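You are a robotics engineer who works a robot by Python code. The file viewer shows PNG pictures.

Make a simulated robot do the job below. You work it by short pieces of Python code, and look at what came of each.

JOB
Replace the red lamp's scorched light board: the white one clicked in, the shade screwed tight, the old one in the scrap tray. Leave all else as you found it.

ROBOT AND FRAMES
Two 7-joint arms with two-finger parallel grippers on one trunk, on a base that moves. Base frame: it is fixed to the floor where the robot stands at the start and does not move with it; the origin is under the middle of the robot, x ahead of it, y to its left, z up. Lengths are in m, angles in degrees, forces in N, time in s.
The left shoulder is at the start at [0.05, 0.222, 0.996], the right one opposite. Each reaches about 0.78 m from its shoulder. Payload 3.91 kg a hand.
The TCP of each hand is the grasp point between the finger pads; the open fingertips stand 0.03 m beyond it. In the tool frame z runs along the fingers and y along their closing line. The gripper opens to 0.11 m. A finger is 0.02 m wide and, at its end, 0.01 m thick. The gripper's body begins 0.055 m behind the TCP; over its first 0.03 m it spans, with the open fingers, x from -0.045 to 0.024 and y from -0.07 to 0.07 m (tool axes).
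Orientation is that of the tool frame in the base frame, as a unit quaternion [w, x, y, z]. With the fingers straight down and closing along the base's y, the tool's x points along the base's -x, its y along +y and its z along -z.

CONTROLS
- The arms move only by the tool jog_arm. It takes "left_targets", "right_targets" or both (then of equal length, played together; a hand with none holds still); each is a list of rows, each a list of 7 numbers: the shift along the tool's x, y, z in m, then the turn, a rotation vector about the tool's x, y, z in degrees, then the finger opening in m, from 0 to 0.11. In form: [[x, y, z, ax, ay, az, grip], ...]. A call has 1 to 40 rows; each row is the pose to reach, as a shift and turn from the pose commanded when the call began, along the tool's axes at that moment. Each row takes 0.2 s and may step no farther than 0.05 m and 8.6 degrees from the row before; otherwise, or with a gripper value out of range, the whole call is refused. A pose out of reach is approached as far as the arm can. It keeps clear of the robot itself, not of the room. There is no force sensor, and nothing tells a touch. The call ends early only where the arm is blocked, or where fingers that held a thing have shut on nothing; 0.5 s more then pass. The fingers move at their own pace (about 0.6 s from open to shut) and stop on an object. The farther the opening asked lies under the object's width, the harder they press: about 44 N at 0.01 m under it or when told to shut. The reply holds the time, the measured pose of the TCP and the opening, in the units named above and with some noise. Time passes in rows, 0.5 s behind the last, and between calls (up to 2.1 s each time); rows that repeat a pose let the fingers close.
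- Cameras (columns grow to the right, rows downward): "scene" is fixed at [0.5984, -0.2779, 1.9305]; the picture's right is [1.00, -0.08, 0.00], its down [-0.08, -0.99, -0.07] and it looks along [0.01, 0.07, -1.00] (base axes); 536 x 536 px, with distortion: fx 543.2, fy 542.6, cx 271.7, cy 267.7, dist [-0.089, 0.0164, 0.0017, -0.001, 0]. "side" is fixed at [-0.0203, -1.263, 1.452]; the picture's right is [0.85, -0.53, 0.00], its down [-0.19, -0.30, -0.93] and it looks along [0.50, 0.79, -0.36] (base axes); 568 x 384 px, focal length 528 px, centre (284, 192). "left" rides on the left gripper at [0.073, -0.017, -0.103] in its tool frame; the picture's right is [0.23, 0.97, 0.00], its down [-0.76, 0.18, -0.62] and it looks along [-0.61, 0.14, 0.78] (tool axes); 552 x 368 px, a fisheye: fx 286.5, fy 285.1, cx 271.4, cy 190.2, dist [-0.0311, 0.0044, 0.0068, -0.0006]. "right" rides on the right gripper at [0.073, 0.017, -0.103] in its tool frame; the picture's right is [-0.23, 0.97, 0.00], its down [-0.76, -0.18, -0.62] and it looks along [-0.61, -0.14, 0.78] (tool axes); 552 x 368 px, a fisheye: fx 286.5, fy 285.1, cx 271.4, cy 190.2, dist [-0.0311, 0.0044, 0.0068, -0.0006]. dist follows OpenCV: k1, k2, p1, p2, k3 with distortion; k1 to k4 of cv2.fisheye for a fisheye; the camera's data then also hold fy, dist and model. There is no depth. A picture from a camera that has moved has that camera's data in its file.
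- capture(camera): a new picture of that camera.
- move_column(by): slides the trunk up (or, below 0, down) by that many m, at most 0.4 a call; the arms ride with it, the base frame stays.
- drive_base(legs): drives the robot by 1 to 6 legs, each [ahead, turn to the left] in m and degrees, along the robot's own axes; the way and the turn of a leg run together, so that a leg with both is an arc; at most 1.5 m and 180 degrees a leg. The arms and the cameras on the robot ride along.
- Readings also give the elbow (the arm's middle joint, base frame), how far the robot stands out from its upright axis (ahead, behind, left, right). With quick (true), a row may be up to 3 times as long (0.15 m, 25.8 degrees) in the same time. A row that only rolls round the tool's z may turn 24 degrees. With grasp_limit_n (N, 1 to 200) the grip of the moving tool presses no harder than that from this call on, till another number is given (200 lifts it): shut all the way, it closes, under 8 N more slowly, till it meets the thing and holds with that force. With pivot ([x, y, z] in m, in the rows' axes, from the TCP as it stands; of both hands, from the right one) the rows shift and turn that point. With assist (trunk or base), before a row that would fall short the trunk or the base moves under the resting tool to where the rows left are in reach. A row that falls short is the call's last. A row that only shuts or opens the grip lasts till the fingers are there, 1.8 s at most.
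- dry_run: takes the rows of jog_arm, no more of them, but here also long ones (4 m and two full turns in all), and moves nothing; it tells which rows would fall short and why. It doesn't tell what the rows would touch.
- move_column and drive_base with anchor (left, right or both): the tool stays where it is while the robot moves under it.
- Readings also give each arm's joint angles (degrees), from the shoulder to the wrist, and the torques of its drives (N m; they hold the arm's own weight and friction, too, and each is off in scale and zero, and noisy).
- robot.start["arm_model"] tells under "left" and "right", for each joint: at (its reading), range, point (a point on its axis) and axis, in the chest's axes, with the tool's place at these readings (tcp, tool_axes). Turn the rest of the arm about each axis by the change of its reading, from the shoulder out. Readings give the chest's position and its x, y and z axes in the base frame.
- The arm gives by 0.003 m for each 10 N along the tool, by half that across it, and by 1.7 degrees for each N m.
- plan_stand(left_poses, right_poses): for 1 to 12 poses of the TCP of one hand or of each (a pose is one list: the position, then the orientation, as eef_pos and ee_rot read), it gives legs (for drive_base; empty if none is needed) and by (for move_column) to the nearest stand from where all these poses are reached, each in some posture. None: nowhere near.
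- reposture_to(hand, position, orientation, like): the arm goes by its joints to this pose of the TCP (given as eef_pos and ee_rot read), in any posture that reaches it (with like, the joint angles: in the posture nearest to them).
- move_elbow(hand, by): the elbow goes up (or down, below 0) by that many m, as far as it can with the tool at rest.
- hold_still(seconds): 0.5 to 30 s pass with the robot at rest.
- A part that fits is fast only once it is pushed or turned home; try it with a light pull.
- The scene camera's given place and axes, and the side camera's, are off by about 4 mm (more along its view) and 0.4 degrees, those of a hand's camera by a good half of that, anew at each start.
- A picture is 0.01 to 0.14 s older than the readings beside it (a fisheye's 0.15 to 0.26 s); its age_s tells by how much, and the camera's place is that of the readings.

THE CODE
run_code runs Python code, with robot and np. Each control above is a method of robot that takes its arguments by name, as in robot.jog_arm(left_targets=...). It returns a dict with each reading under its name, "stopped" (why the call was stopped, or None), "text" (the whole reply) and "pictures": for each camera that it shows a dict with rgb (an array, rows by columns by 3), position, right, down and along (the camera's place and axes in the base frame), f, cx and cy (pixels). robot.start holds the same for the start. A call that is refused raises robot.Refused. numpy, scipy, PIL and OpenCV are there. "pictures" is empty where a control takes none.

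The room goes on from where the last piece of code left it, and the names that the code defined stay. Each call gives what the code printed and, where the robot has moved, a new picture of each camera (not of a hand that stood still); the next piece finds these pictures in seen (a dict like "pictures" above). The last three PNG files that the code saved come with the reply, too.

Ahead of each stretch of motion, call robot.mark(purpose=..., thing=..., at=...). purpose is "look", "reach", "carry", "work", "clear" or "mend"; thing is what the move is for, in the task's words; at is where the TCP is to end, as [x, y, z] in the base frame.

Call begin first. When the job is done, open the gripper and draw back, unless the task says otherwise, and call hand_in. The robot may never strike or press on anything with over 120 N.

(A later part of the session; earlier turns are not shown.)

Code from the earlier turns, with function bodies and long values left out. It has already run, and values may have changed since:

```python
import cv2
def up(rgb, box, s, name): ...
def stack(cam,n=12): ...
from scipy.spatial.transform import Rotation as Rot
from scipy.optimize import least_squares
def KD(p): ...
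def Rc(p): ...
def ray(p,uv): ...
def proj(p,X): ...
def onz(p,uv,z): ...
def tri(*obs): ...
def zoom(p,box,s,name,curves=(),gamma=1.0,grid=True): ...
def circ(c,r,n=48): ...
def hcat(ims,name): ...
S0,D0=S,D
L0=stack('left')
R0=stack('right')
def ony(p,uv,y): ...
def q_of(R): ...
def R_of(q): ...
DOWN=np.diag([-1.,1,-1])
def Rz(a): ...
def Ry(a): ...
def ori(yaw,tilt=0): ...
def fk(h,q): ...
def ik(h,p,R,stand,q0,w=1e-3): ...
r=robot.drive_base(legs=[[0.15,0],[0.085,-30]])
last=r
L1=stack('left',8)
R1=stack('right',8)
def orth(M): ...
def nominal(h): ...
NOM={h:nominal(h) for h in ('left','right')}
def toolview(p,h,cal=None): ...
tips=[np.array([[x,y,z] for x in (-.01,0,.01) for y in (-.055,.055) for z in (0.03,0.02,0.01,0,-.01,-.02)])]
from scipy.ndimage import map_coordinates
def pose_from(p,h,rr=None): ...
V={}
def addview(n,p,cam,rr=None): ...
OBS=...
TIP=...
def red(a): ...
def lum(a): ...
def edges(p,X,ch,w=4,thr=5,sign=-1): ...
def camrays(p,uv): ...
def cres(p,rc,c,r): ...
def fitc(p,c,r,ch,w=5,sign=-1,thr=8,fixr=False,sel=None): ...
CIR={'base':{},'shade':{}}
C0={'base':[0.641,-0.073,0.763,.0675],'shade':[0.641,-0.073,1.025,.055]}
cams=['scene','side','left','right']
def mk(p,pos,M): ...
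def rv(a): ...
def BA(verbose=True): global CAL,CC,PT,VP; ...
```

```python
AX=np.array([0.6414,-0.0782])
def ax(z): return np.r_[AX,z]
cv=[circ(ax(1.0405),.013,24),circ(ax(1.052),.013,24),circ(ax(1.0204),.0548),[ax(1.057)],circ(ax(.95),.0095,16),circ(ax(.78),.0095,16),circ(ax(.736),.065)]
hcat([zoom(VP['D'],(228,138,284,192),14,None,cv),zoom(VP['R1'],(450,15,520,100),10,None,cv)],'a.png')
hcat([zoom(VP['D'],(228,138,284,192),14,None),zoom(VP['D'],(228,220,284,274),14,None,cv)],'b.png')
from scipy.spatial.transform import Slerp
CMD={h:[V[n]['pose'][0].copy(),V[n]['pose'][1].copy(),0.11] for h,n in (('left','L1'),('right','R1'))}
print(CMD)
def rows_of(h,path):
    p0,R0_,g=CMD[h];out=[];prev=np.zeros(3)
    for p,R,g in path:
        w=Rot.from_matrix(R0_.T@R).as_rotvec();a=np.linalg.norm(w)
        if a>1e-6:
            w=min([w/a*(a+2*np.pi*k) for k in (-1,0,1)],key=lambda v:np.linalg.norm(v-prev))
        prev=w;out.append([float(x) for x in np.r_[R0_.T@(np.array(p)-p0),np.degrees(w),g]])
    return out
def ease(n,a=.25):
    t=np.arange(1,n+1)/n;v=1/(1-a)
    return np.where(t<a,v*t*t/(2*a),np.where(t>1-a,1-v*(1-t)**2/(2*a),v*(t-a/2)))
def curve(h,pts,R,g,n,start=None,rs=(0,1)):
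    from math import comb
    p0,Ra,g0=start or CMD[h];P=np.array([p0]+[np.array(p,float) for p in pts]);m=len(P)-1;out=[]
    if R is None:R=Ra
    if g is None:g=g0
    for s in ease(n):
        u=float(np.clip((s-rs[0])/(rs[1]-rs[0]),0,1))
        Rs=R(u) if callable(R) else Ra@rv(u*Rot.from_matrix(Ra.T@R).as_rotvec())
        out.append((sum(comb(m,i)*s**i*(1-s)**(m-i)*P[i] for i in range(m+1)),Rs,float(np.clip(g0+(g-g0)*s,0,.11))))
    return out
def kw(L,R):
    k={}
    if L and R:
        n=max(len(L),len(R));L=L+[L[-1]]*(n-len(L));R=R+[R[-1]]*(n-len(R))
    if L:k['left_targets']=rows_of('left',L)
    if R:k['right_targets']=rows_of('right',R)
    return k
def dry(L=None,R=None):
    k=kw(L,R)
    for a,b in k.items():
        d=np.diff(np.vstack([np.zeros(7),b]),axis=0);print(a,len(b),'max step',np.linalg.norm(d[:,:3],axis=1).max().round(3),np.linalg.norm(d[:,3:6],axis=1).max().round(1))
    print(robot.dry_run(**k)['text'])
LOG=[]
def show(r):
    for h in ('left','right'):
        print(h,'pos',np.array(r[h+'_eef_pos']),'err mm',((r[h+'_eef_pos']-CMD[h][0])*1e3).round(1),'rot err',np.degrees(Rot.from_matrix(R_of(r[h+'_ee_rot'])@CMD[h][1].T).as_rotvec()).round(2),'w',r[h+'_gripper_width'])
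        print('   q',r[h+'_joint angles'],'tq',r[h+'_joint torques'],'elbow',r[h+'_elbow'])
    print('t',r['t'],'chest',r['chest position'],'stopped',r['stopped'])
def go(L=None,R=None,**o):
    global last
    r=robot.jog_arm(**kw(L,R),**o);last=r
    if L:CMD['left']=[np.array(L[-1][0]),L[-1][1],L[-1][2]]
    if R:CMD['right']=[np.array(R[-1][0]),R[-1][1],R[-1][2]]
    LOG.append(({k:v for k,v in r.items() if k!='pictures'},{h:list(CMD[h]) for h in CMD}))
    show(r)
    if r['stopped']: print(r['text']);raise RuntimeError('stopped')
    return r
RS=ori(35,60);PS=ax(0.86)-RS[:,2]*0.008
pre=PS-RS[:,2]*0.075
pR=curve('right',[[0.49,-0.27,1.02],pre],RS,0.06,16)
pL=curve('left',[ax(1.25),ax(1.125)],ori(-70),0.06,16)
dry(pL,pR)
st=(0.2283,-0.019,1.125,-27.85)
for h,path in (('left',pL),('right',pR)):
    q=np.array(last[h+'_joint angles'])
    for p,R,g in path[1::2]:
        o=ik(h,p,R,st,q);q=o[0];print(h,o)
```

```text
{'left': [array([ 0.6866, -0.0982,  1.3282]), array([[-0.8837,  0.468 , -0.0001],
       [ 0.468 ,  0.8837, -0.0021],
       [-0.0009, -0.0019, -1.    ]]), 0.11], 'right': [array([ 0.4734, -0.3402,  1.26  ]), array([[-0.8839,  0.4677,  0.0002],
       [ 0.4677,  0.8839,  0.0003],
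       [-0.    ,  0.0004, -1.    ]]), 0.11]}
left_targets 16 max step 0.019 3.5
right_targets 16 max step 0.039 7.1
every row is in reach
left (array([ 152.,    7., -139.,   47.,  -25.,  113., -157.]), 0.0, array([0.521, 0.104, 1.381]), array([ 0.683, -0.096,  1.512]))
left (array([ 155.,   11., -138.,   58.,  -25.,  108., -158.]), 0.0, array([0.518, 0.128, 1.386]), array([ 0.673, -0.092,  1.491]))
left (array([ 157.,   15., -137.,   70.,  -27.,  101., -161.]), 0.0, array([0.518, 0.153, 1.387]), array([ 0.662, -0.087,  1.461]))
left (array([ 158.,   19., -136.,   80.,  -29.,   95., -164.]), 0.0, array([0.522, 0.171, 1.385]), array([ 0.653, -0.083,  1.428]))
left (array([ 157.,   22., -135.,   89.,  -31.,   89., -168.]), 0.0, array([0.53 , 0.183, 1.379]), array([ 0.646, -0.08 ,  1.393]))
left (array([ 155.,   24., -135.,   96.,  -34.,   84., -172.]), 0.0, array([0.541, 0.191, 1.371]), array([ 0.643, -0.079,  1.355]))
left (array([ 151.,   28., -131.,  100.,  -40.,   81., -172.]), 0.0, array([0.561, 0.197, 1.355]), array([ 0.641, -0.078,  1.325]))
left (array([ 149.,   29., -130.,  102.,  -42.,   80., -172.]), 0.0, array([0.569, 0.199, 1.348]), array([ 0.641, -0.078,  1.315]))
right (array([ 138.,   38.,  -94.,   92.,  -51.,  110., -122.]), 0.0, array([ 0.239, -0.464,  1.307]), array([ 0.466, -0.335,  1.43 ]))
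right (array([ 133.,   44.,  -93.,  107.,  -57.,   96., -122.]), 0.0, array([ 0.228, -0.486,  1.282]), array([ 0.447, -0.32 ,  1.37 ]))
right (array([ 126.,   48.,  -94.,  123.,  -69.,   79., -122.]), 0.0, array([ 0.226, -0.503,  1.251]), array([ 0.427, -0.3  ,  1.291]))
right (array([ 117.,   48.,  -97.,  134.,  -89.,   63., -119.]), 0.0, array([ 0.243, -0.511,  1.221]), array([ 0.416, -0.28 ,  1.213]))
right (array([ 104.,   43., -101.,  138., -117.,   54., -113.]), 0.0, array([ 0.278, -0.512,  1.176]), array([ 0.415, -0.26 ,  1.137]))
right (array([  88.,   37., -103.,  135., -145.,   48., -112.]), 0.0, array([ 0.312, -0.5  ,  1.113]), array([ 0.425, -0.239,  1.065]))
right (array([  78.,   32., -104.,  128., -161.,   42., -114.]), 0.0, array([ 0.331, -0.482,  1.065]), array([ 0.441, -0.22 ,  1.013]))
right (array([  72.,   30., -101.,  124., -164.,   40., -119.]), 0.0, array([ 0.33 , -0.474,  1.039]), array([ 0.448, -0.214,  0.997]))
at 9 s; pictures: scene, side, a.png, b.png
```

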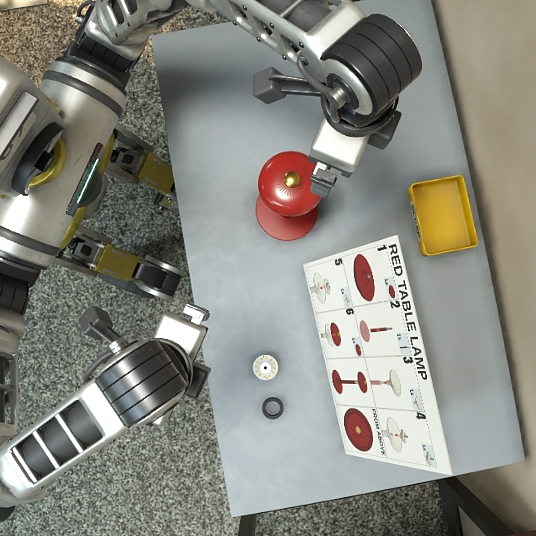

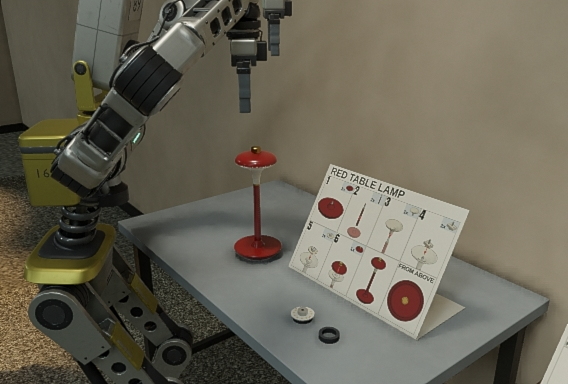

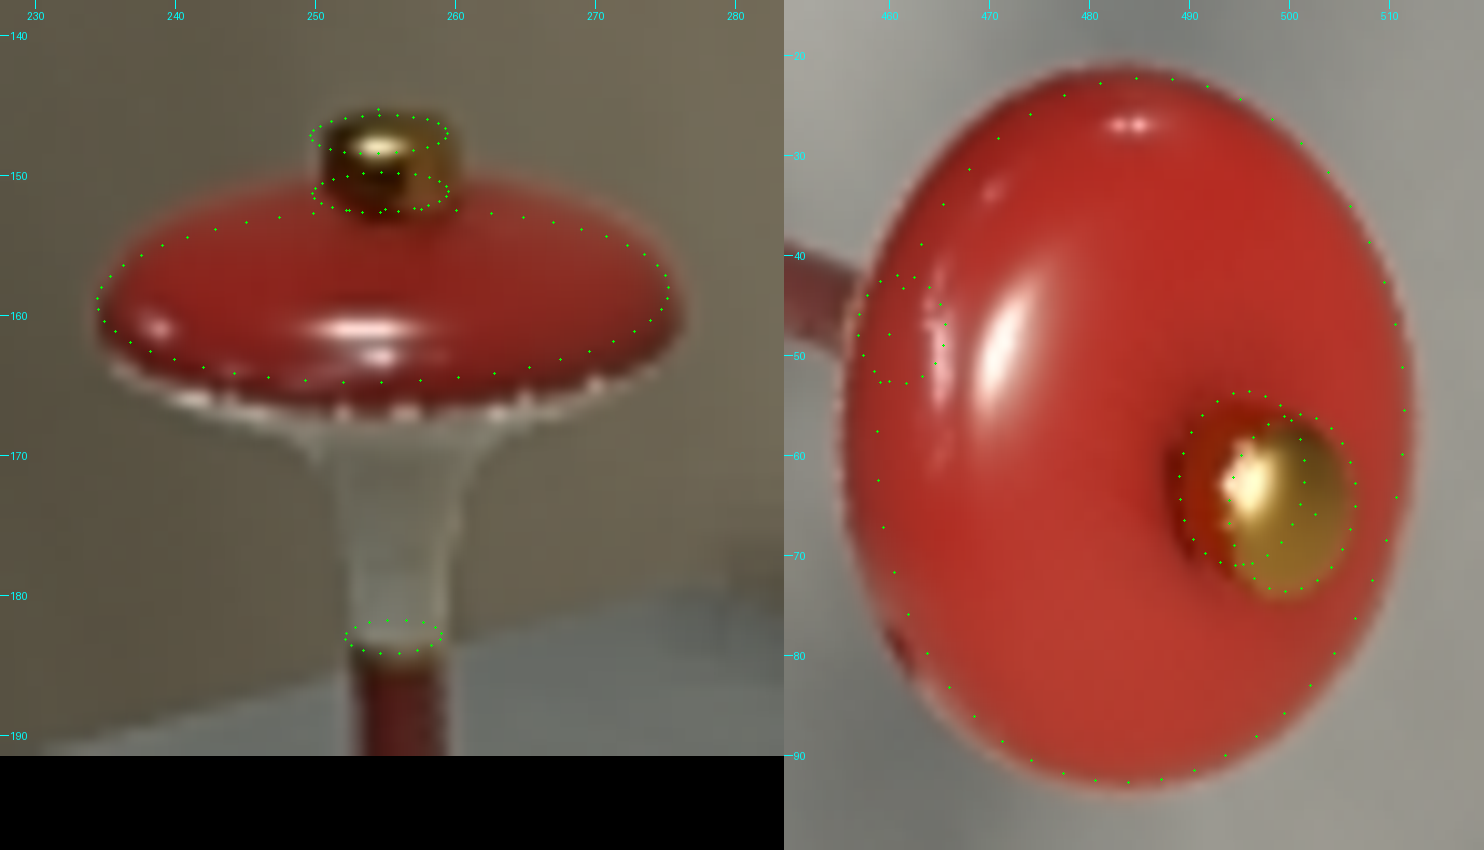

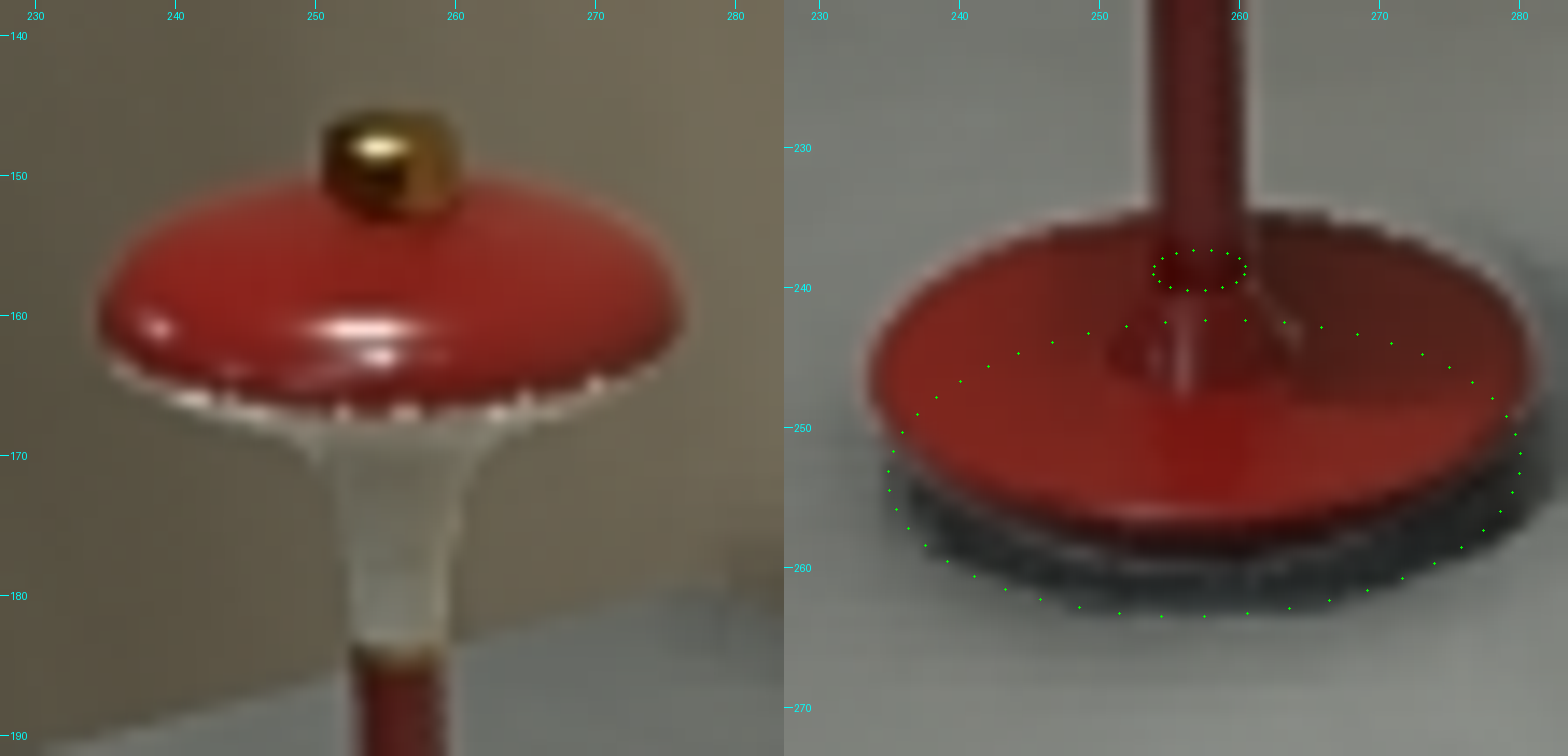

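```python
RS=ori(45,60);PS=ax(0.86)-RS[:,2]*0.008
pre=PS-RS[:,2]*0.065
pR=curve('right',[[0.50,-0.27,1.02],pre],RS,0.06,18)
pL=curve('left',[ax(1.25),ax(1.115)],ori(-55),0.06,18)
robot.mark(purpose='reach',thing="red lamp's stem and the shade's knob",at=list(pre))
r=go(pL,pR)
L2=stack('left',6);R2=stack('right',6);addview('L2',L2,'left',r);addview('R2',R2,'right',r)
```

```text
left pos [ 0.6425 -0.0802  1.1139] err mm [ 1.1 -2.  -1.1] rot err [0.15 0.05 0.13] w 0.0599
   q [140.3, 33.3, -119.8, 102.8, -50.1, 84.7, -150.6] tq [9.07, -1.57, 5.76, -4.98, 0.22, 0.1, 0.23] elbow [0.5985, 0.2063, 1.3176]
right pos [ 0.5964 -0.1211  0.8962] err mm [-0.3  1.8 -0.3] rot err [ 0.   -0.18  0.05] w 0.0598
   q [76.7, 30.4, -103.9, 117.2, -150.8, 23.8, -133.0] tq [11.87, -0.54, 5.77, 1.51, -0.45, -0.56, 0.0] elbow [0.3321, -0.4763, 1.0583]
t 13.2 chest [0.2282, -0.0184, 1.1247] stopped None
at 13 s; pictures: scene, right, left, side
```

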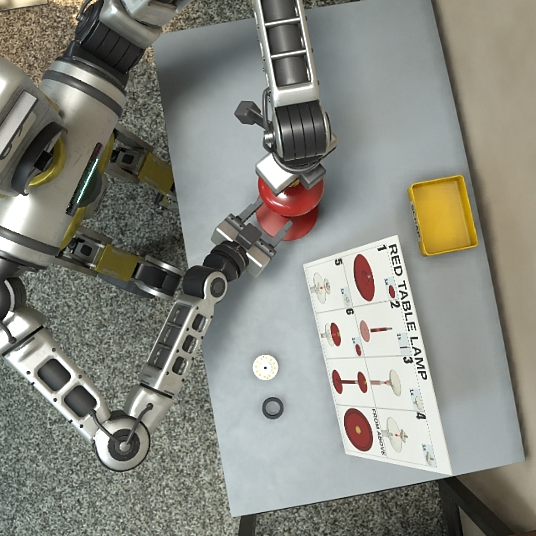

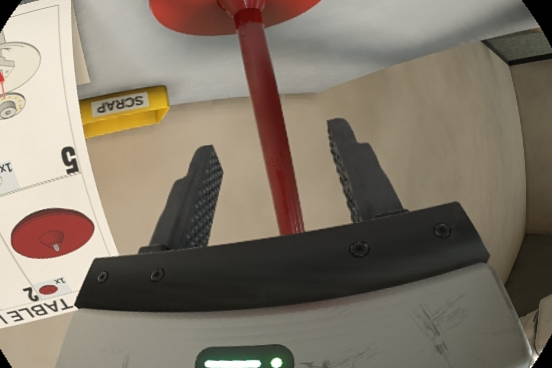

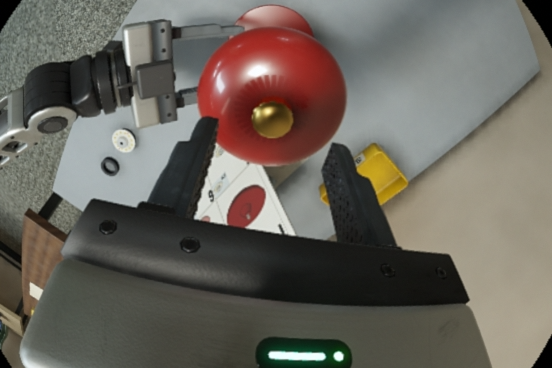

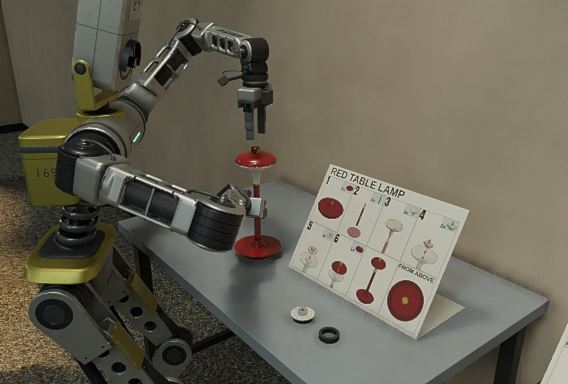

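```python
def cview(n):
    v=V[n];pos,M=CAL[v['cam']]
    if v['pose'] is not None:
        t,Rt=v['pose'];pos,M=t+Rt@pos,M@Rt.T
    return mk(v['p'],pos,M)
for h,n in (('left','L2'),('right','R2')):
    t,Rt=pose_from(V[n]['p'],h);print(h,(t-CMD[h][0])*1e3,np.degrees(Rot.from_matrix(Rt@CMD[h][1].T).as_rotvec()))
pl=cview('L2');pr=cview('R2')
c,r_,e=fitc(pl,ax(1.018),.055,red);print(c,r_,len(e));CIR['shade']['L2']=e
def stemfit(p,rows,u0):
    I=red(p['rgb']);out=[]
    for v in rows:
        uc=int(u0(v));seg=I[v,uc-30:uc+30];m=np.where(seg>(np.percentile(seg,85)+np.percentile(seg,15))/2)[0];a,b=m[0]+uc-30,m[-1]+uc-30
        Lm=np.asarray(p['rgb'],float)[v,:,1];es=[]
        for u in (a,b):
            g=np.abs(np.diff(Lm[u-3:u+4]));es.append(u-2.5+(g**2@np.arange(6))/(g**2).sum())
        angs=[np.arctan2(*ray(p,(u,v))[1][[1,0]]) for u in es]
        d=AX-p['position'][:2];D_=np.linalg.norm(d);w=ray(p,(np.mean(es),v))[1]
        out.append([v,p['position'][2]+w[2]/np.hypot(*w[:2])*D_,(np.mean(angs)-np.arctan2(d[1],d[0]))*D_*1e3,abs(angs[1]-angs[0])*D_*1e3])
    return np.array(out)
print(stemfit(pr,range(45,230,20),lambda v:252+(v-40)*.2))
cv=[circ(ax(1.039),.013,24),circ(ax(1.051),.013,24),circ(ax(1.018),.055)]
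zoom(pl,(180,0,360,180),6,'a.png',cv)
hcat([zoom(pl,(90,115,150,190),8,None),zoom(pl,(180,135,310,245),7,None)],'b.png')
zoom(pr,(0,0,380,260),4,'c.png',[[ax(z) for z in np.arange(.76,.95,.01)],circ(ax(.7587),.0683),[PT['cBL']]])
```

```text
left [ 0.6336 -0.3411 -0.7419] [ 0.1151  0.1457 -0.001 ]
right [-0.887  -0.3083 -1.0927] [-0.015  -0.2318  0.1834]
[ 0.6425 -0.0797  1.018 ] 0.05594387347847286 52
[[ 45.       0.8074  -1.4258  18.0645]
 [ 65.       0.8229  -1.44    18.4896]
 [ 85.       0.8378  -1.2886  18.5334]
 [105.       0.852   -1.0506  18.3872]
 [125.       0.8658  -1.0328  18.1792]
 [145.       0.8794  -1.0757  17.9818]
 [165.       0.8929  -1.0695  17.6498]
 [185.       0.9065  -1.079   17.1144]
 [205.       0.9203  -1.115   17.0734]
 [225.       0.9345  -1.3754  16.5228]]
at 13 s; pictures: a.png, b.png, c.png
```

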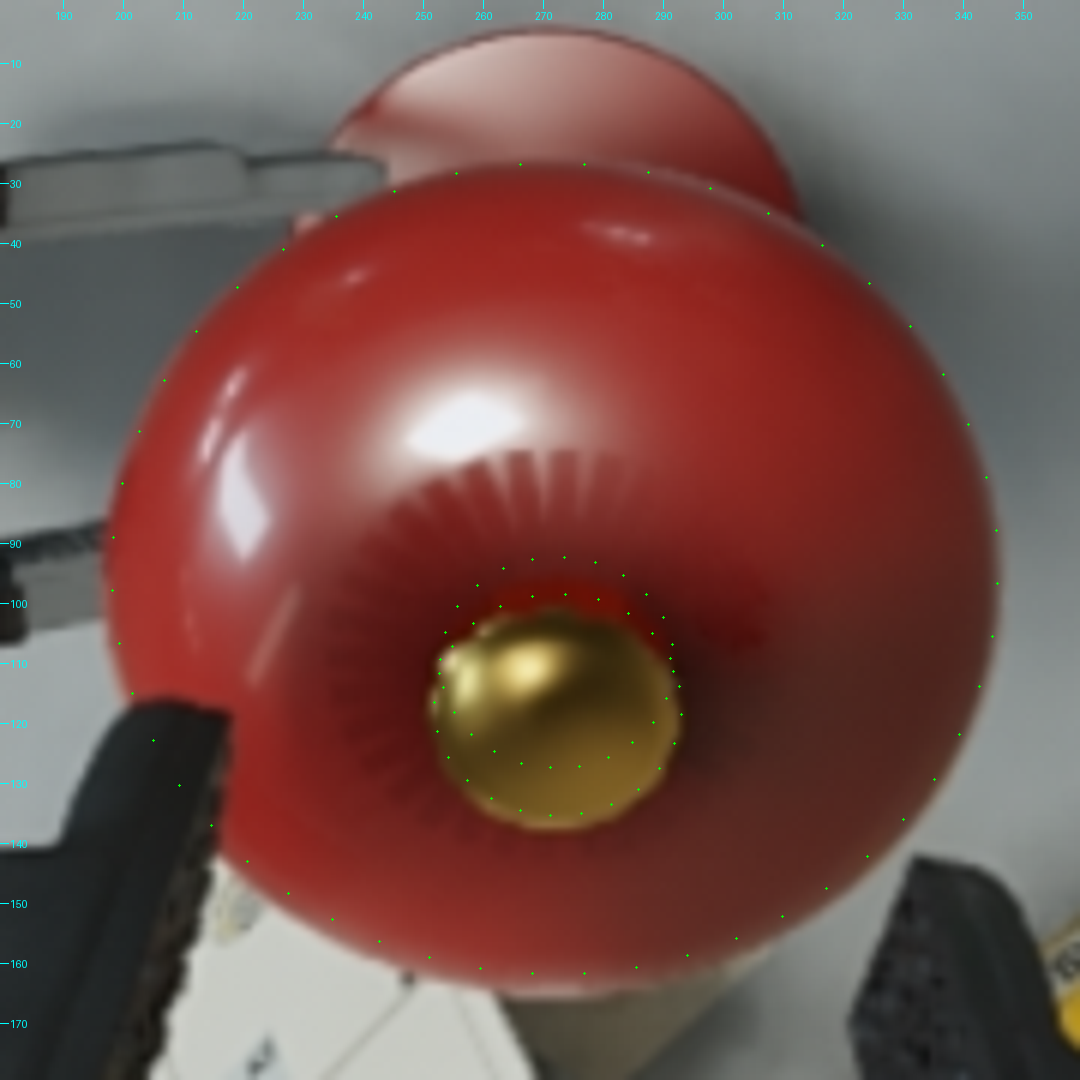

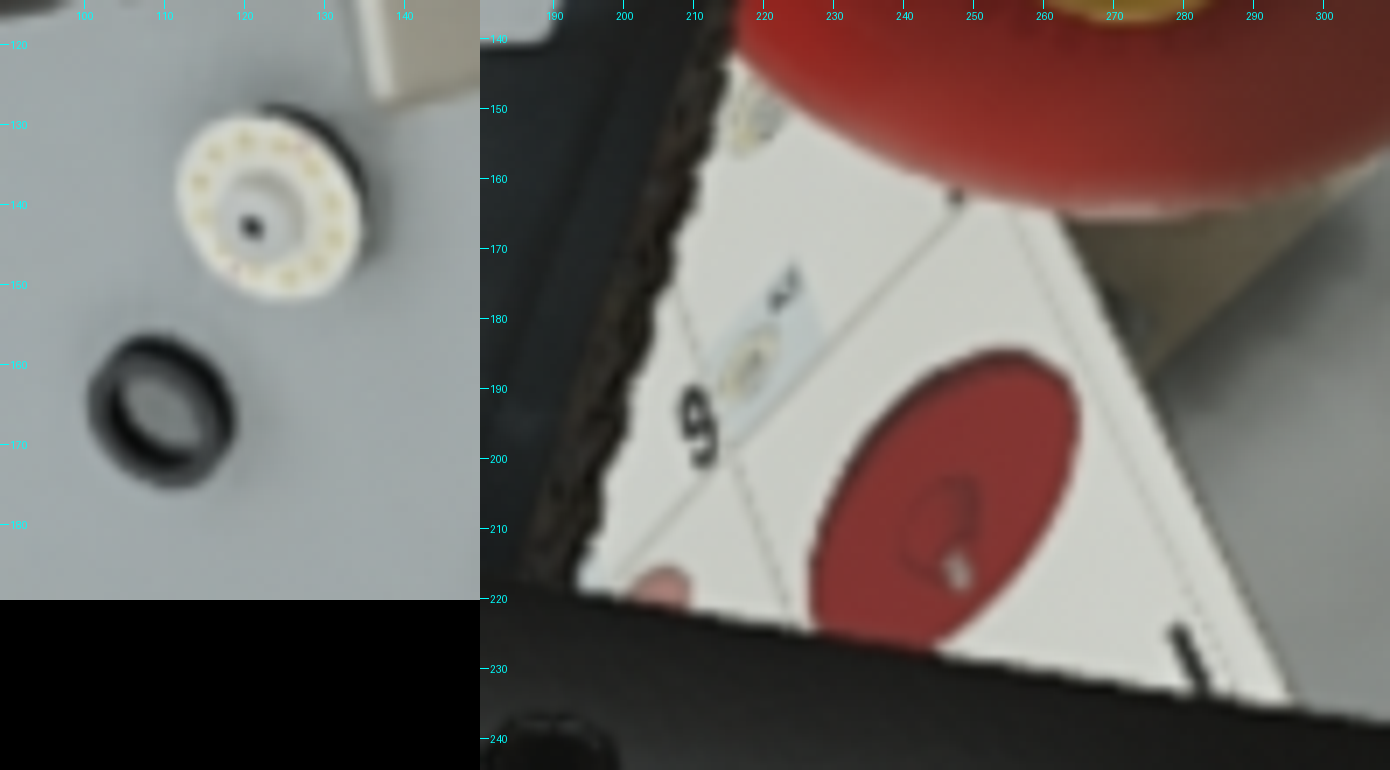

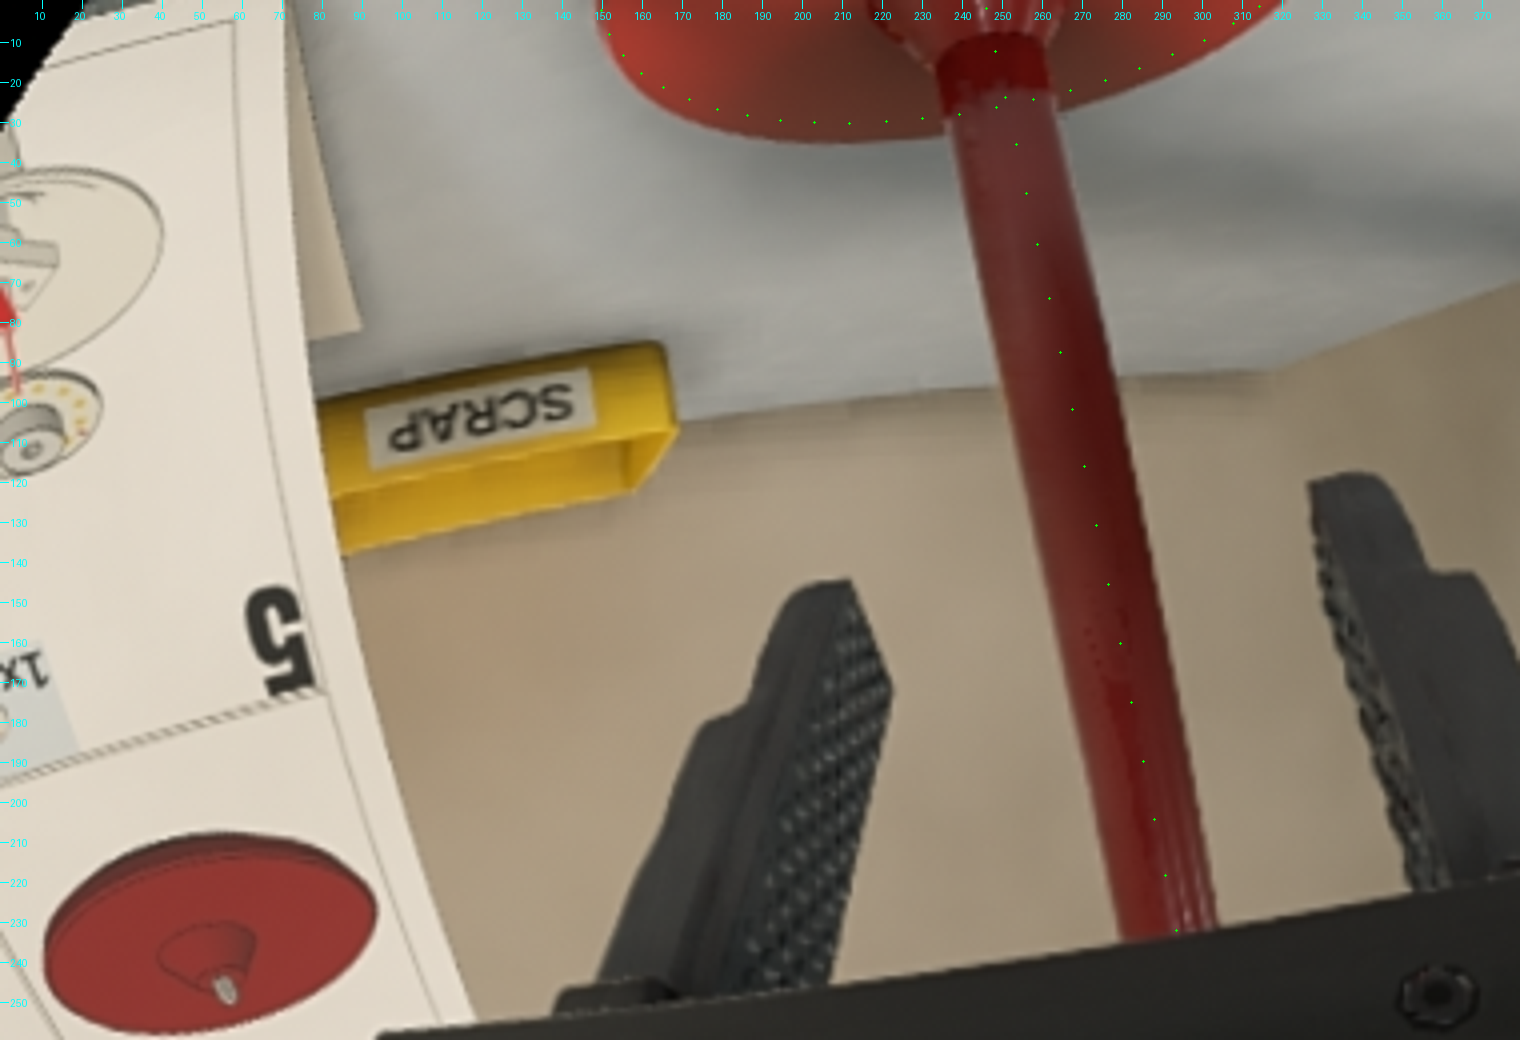

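```python
OBS['hole']['L2']=(121,143);OBS['ring']['L2']=(109.7,166)
BA()
AX=np.array([0.6423,-0.0790])
def sync(h,n,wr=.7):
    t,Rt=V[n]['pose'];CMD[h][0]=t.copy();CMD[h][1]=rv(wr*Rot.from_matrix(Rt@CMD[h][1].T).as_rotvec())@CMD[h][1]
sync('right','R2');sync('left','L2')
PS=ax(0.86)-RS[:,2]*0.008
robot.mark(purpose='reach',thing="red lamp's stem",at=list(PS))
pR=curve('right',[PS],RS,0.034,7)
r=go(None,pR+[(PS,RS,0.022),(PS,RS,0.016),(PS,RS,0.0)])
L3=stack('left',6);R3=stack('right',6);addview('L3',L3,'left',r);addview('R3',R3,'right',r)
V['L3']['pose']=V['L2']['pose']
for n in('L2','L3'):print(fitc(cview(n),ax(1.018),.055,red)[:2])
```

```text
left [ 0.1 -0.1 -0.2 -0.2 -0.1  0.1  0.1  0.2]
right [-0.3 -0.2  0.5  0.1  0.1  0.2 -0.2 -0.2]
[[-0.0047  0.0014  0.0026  0.0075  0.001  -0.0001]
 [ 0.001   0.0012  0.0002  0.0062 -0.0022 -0.0078]
 [-0.0011 -0.0004 -0.0005  0.0028 -0.0002 -0.0019]
 [-0.0001 -0.0006  0.001  -0.0049  0.0009 -0.0012]] [0.0096 0.0553 0.0298]
{'hole': array([ 0.5668, -0.415 ,  0.76  ]), 'cBL': array([ 0.6665, -0.1997,  0.7417]), 'cBR': array([ 0.7243, -0.618 ,  0.74  ]), 'cTL': array([ 0.8178, -0.1791,  1.002 ]), 'cTR': array([ 0.875 , -0.5972,  1.0005]), 'gold': array([ 0.7482, -0.5541,  0.7965]), 'ring': array([ 0.5755, -0.5047,  0.7419])}
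{'base': array([ 0.6413, -0.0786,  0.7593,  0.0682]), 'shade': array([ 0.6412, -0.0785,  1.0224,  0.0547])}
sd [0.0007 0.0006 0.0017 0.0002 0.0006 0.0004 0.0013 0.0002 0.0001 0.0003 0.0005]
left pos [ 0.642  -0.0801  1.1141] err mm [-0.3 -0.7  0. ] rot err [ 0.06 -0.02  0.08] w 0.0599
   q [140.4, 33.3, -119.8, 102.8, -50.0, 84.7, -150.7] tq [8.47, -1.22, 5.63, -4.65, 0.12, 0.04, 0.3] elbow [0.5985, 0.2063, 1.3176]
right pos [ 0.6377 -0.084   0.8661] err mm [ 0.3 -0.1  2.1] rot err [ 0.32  0.01 -0.15] w 0.0177
   q [72.3, 19.1, -103.0, 104.1, -151.8, 22.5, -133.1] tq [12.46, -0.19, 6.34, 0.65, -0.38, -0.25, -0.05] elbow [0.3708, -0.4362, 1.0319]
t 16.0 chest [0.2283, -0.0182, 1.1247] stopped None
(array([ 0.6424, -0.0797,  1.018 ]), np.float64(0.055963402388696355))
(array([ 0.6427, -0.0809,  1.018 ]), np.float64(0.05599736707188461))
at 16 s; pictures: scene, right, side
```

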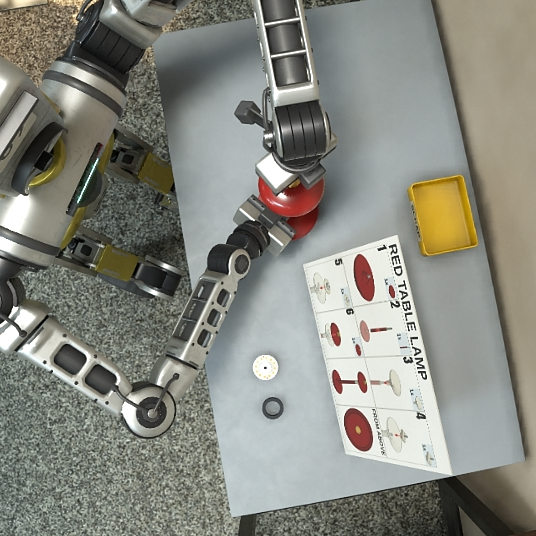

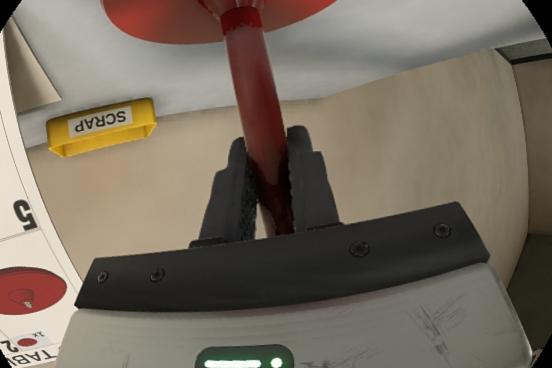

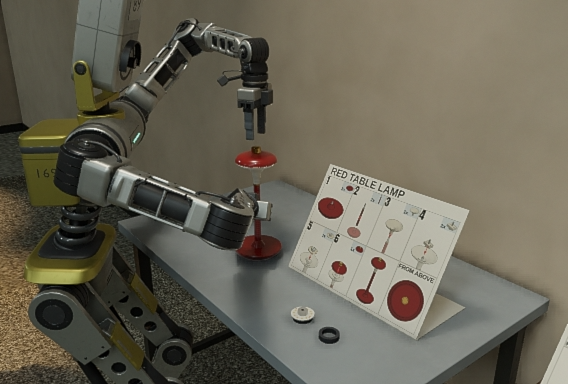

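```python
def gold(a):
    a=np.asarray(a,float);return a[...,1]-0.3*a[...,0]-0.7*a[...,2]
CIR['knob']={};C0['knob']=[0.6415,-0.079,1.052,.013]
for n in ('S','L1','L2','R1'):
    c,r_,e=fitc(VP[n],ax(1.052),.013,gold,w=3,thr=5);print(n,c,r_,len(e));CIR['knob'][n]=e
OBS['knobc']={'S':(291.5,178.8),'D':(255.35,149.2),'L1':(277.7,19.2),'R1':(497,64.3),'L2':(272,117)}
BA()
cv=[circ(CC['knob'][:3],CC['knob'][3],24),circ(CC['knob'][:3]-[0,0,.012],CC['knob'][3],24)]
hcat([zoom(VP['L2'],(240,85,305,150),10,None,cv,gamma=.7),zoom(VP['R1'],(480,45,515,85),16,None,cv,gamma=.7),zoom(VP['D'],(243,138,268,168),20,None,cv)],'a.png')
for n in('L2','L3'):print(fitc(cview(n),CC['knob'][:3],.013,gold,w=3,thr=5)[:2])
```

```text
S [ 0.6418 -0.0787  1.052 ] 0.01287520841100956 72
L1 [ 0.642  -0.0783  1.052 ] 0.012556756912173868 68
L2 [ 0.6419 -0.0791  1.052 ] 0.01307639424227082 64
R1 [ 0.642  -0.0793  1.052 ] 0.01277317775313226 71
left [ 0.1 -0.1 -0.2 -0.2 -0.   0.1  0.1  0.2]
right [-0.2 -0.2  0.6  0.1  0.   0.2 -0.3 -0.2]
[[-0.0046  0.0021  0.0028  0.0068  0.001   0.0006]
 [ 0.0007  0.0014  0.0007  0.0056 -0.0021 -0.0062]
 [-0.0011 -0.0005 -0.0007  0.0033 -0.0002 -0.0015]
 [-0.0002 -0.0007  0.0005 -0.0041  0.0003 -0.0013]] [0.0096 0.0554 0.0299]
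{'hole': array([ 0.567 , -0.4148,  0.7608]), 'cBL': array([ 0.6666, -0.1995,  0.7427]), 'cBR': array([ 0.7245, -0.6175,  0.7411]), 'cTL': array([ 0.8174, -0.179 ,  1.0032]), 'cTR': array([ 0.8748, -0.5965,  1.0017]), 'gold': array([ 0.7483, -0.5536,  0.7976]), 'ring': array([ 0.5758, -0.5044,  0.7427]), 'knobc': array([ 0.642, -0.079,  1.047])}
{'base': array([ 0.6413, -0.0785,  0.7602,  0.0682]), 'shade': array([ 0.6412, -0.0785,  1.0221,  0.0548]), 'knob': array([ 0.6417, -0.0788,  1.0526,  0.0129])}
sd [0.0007 0.0006 0.0016 0.0002 0.0006 0.0005 0.0013 0.0002 0.0006 0.0004 0.0011 0.0001 0.0001 0.0003 0.0005]
(array([ 0.6417, -0.0791,  1.0526]), np.float64(0.013046512834974636))
(array([ 0.642 , -0.0803,  1.0526]), np.float64(0.013025986905543357))
at 16 s; pictures: a.png
```

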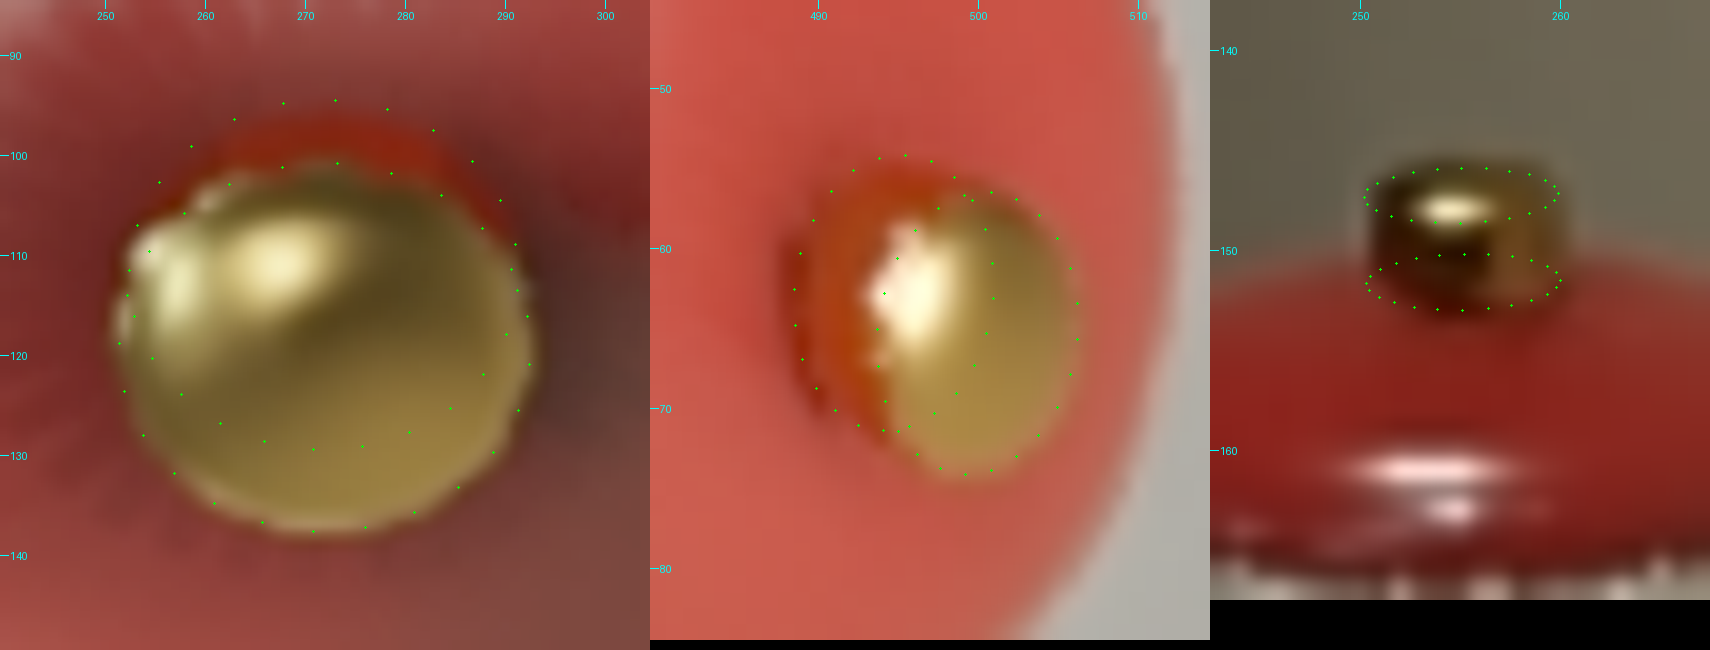

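```python
KN=np.array([0.6420,-0.0802,1.0718]);Y0=-65
robot.mark(purpose='reach',thing="shade's knob",at=list(KN))
pL=curve('left',[KN],ori(Y0),0.040,6)
r=go(pL+[(KN,ori(Y0),0.03),(KN,ori(Y0),0.024),(KN,ori(Y0),0.0)])
L4=stack('left',6);addview('L4',L4,'left',r);D4=stack('side',8);R4=stack('right',6)
def inhand(p,h='left'):
    pos,M=CAL[h];return mk(p,DOWN@pos,M@DOWN.T)
print(fitc(inhand(L4),[0,0,-.0192],.013,gold,w=3,thr=5)[:2],fitc(inhand(L4),[0,0,-.05],.055,red)[:2])
print(V['L4']['pose'][0])
zoom(inhand(L4),(160,30,380,250),5,'a.png',[circ([0,0,-.0192],.013),circ([0,0,-.05],.055)],gamma=.7)
```

```text
left pos [ 0.6402 -0.0802  1.0717] err mm [-1.8  0.  -0.1] rot err [-0.03 -0.25  0.16] w 0.024
   q [135.3, 34.9, -119.5, 107.6, -55.8, 80.3, -157.1] tq [8.93, -0.73, 6.0, -4.18, 0.03, 0.06, 0.26] elbow [0.6118, 0.2056, 1.3003]
right pos [ 0.6377 -0.0841  0.8661] err mm [ 0.3 -0.2  2.1] rot err [ 0.26  0.16 -0.17] w 0.0177
   q [72.3, 19.1, -103.0, 104.1, -151.8, 22.5, -133.1] tq [12.32, -0.14, 6.02, 0.54, -0.41, -0.11, -0.02] elbow [0.3705, -0.4369, 1.0359]
t 19.0 chest [0.2282, -0.0182, 1.1247] stopped None
(array([ 0.0014,  0.0003, -0.0192]), np.float64(0.012940535312858898)) (array([ 0.0008, -0.0002, -0.05  ]), np.float64(0.05521951842421067))
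[ 0.6409 -0.0801  1.0716]
at 19 s; pictures: scene, left, side, a.png
```

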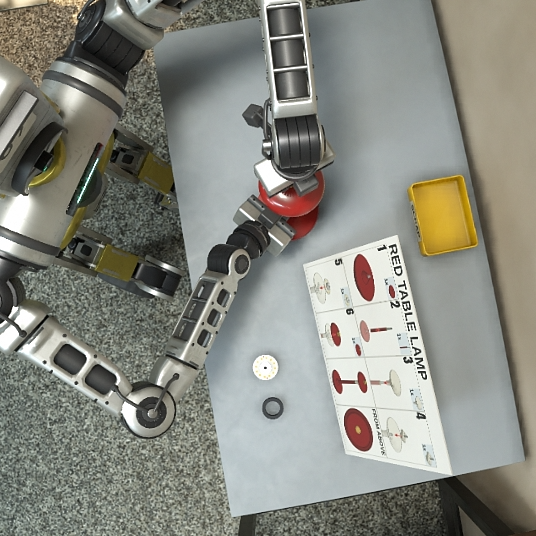

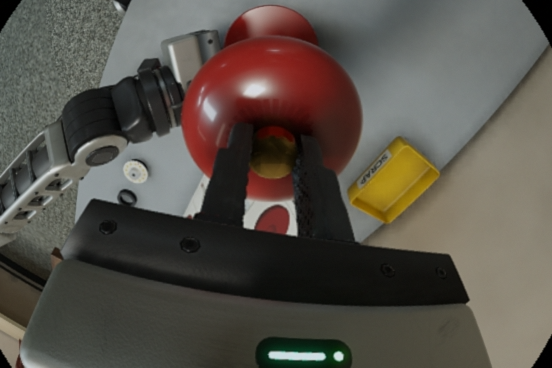

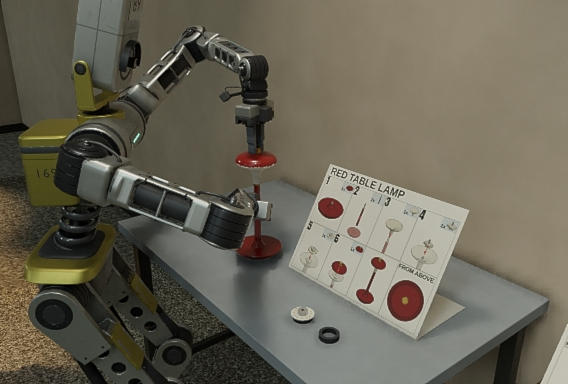

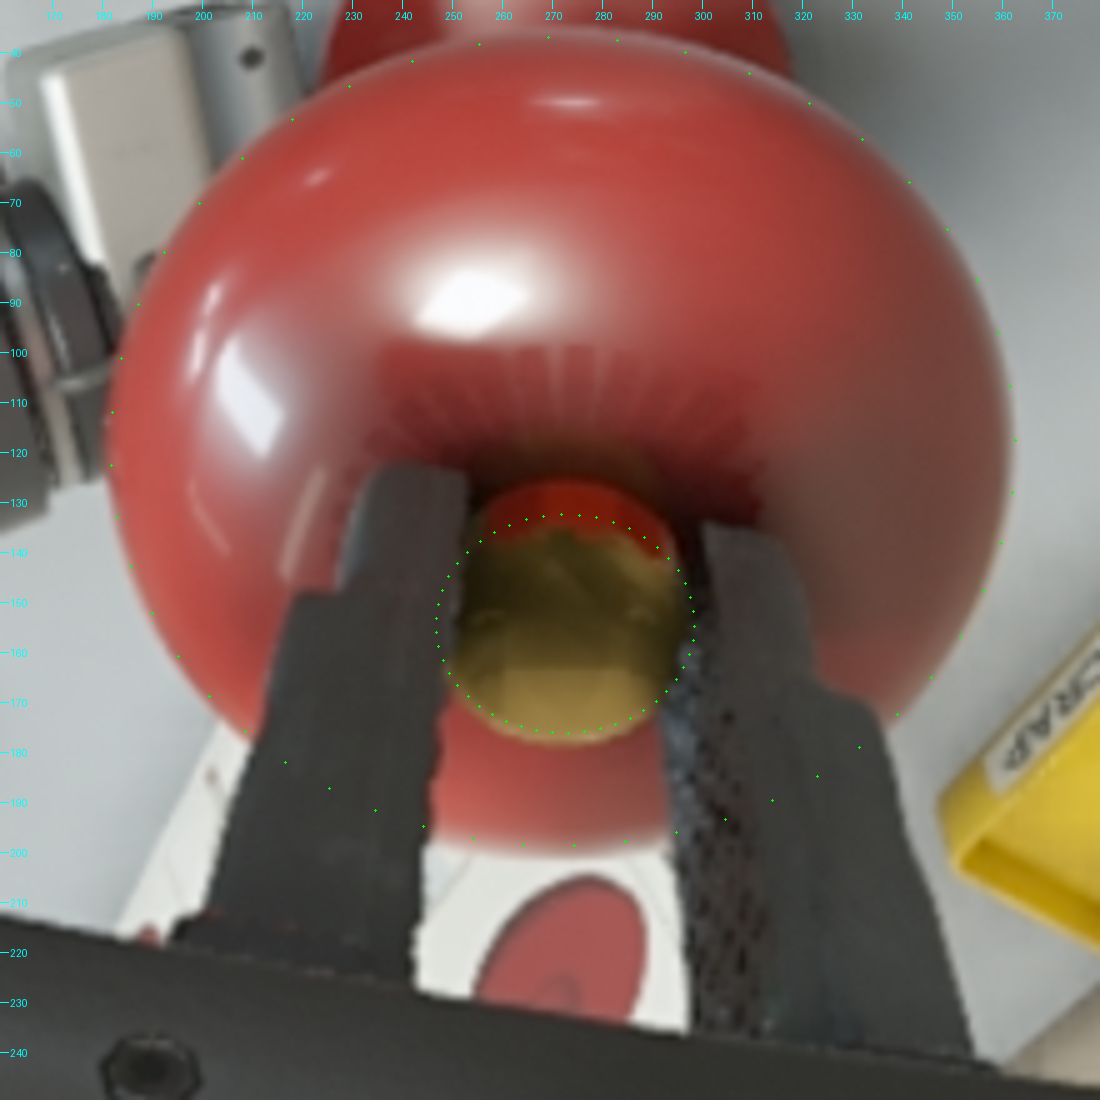

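```python
robot.mark(purpose='work',thing="shade",at=list(KN))
r=go(curve('left',[KN],lambda u:ori(Y0+160*u),0,14))
L5=stack('left',6);addview('L5',L5,'left',r);D5=stack('side',8);R5=stack('right',6)
def shift(a,b,box):
    A=lum(a['rgb'])[box[1]:box[3],box[0]:box[2]].astype(np.float32);B=lum(b['rgb'])[box[1]:box[3],box[0]:box[2]].astype(np.float32)
    return cv2.findTransformECC(A,B,np.eye(2,3,dtype=np.float32),cv2.MOTION_TRANSLATION,(3,100,1e-6),None,1)[1][:,2]
def st_(L,D_,R_,n):
    print('in hand',fitc(inhand(L),[0,0,-.0192],.013,gold,w=3,thr=5)[:2],fitc(inhand(L),[0,0,-.05],.055,red)[:2])
    print('pose',V[n]['pose'][0],'R view tray',shift(R4,R_,(40,85,170,165)),'base',shift(R4,R_,(90,0,340,60)))
st_(L5,D5,R5,'L5')
hcat([zoom(d,(228,138,284,192),12,None) for d in (D4,D5)],'a.png')
```

```text
left pos [ 0.6401 -0.0806  1.0721] err mm [-1.9 -0.4  0.3] rot err [-0.16 -0.01  0.27] w 0.024
   q [140.9, 31.8, -126.9, 107.3, -50.7, 75.7, -0.6] tq [8.16, -0.82, 4.34, -3.19, 0.15, 0.13, 0.36] elbow [0.599, 0.1995, 1.3209]
right pos [ 0.6374 -0.0841  0.8661] err mm [-0.  -0.2  2.1] rot err [-0.12  0.11  0.02] w 0.0177
   q [72.5, 19.0, -103.1, 104.2, -151.8, 22.7, -133.2] tq [13.13, -1.01, 6.93, 0.57, -0.39, -0.47, 0.11] elbow [0.3719, -0.4354, 1.0354]
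t 22.2 chest [0.2281, -0.0184, 1.1245] stopped None
in hand (array([ 0.0013,  0.0001, -0.0192]), np.float64(0.013041892815724725)) (array([ 0.0006,  0.0001, -0.05  ]), np.float64(0.055191512239454725))
pose [ 0.6416 -0.08    1.0726] R view tray [-0.2317 -0.3621] base [ 0.0862 -0.0962]
at 22 s; pictures: scene, left, side, a.png
```

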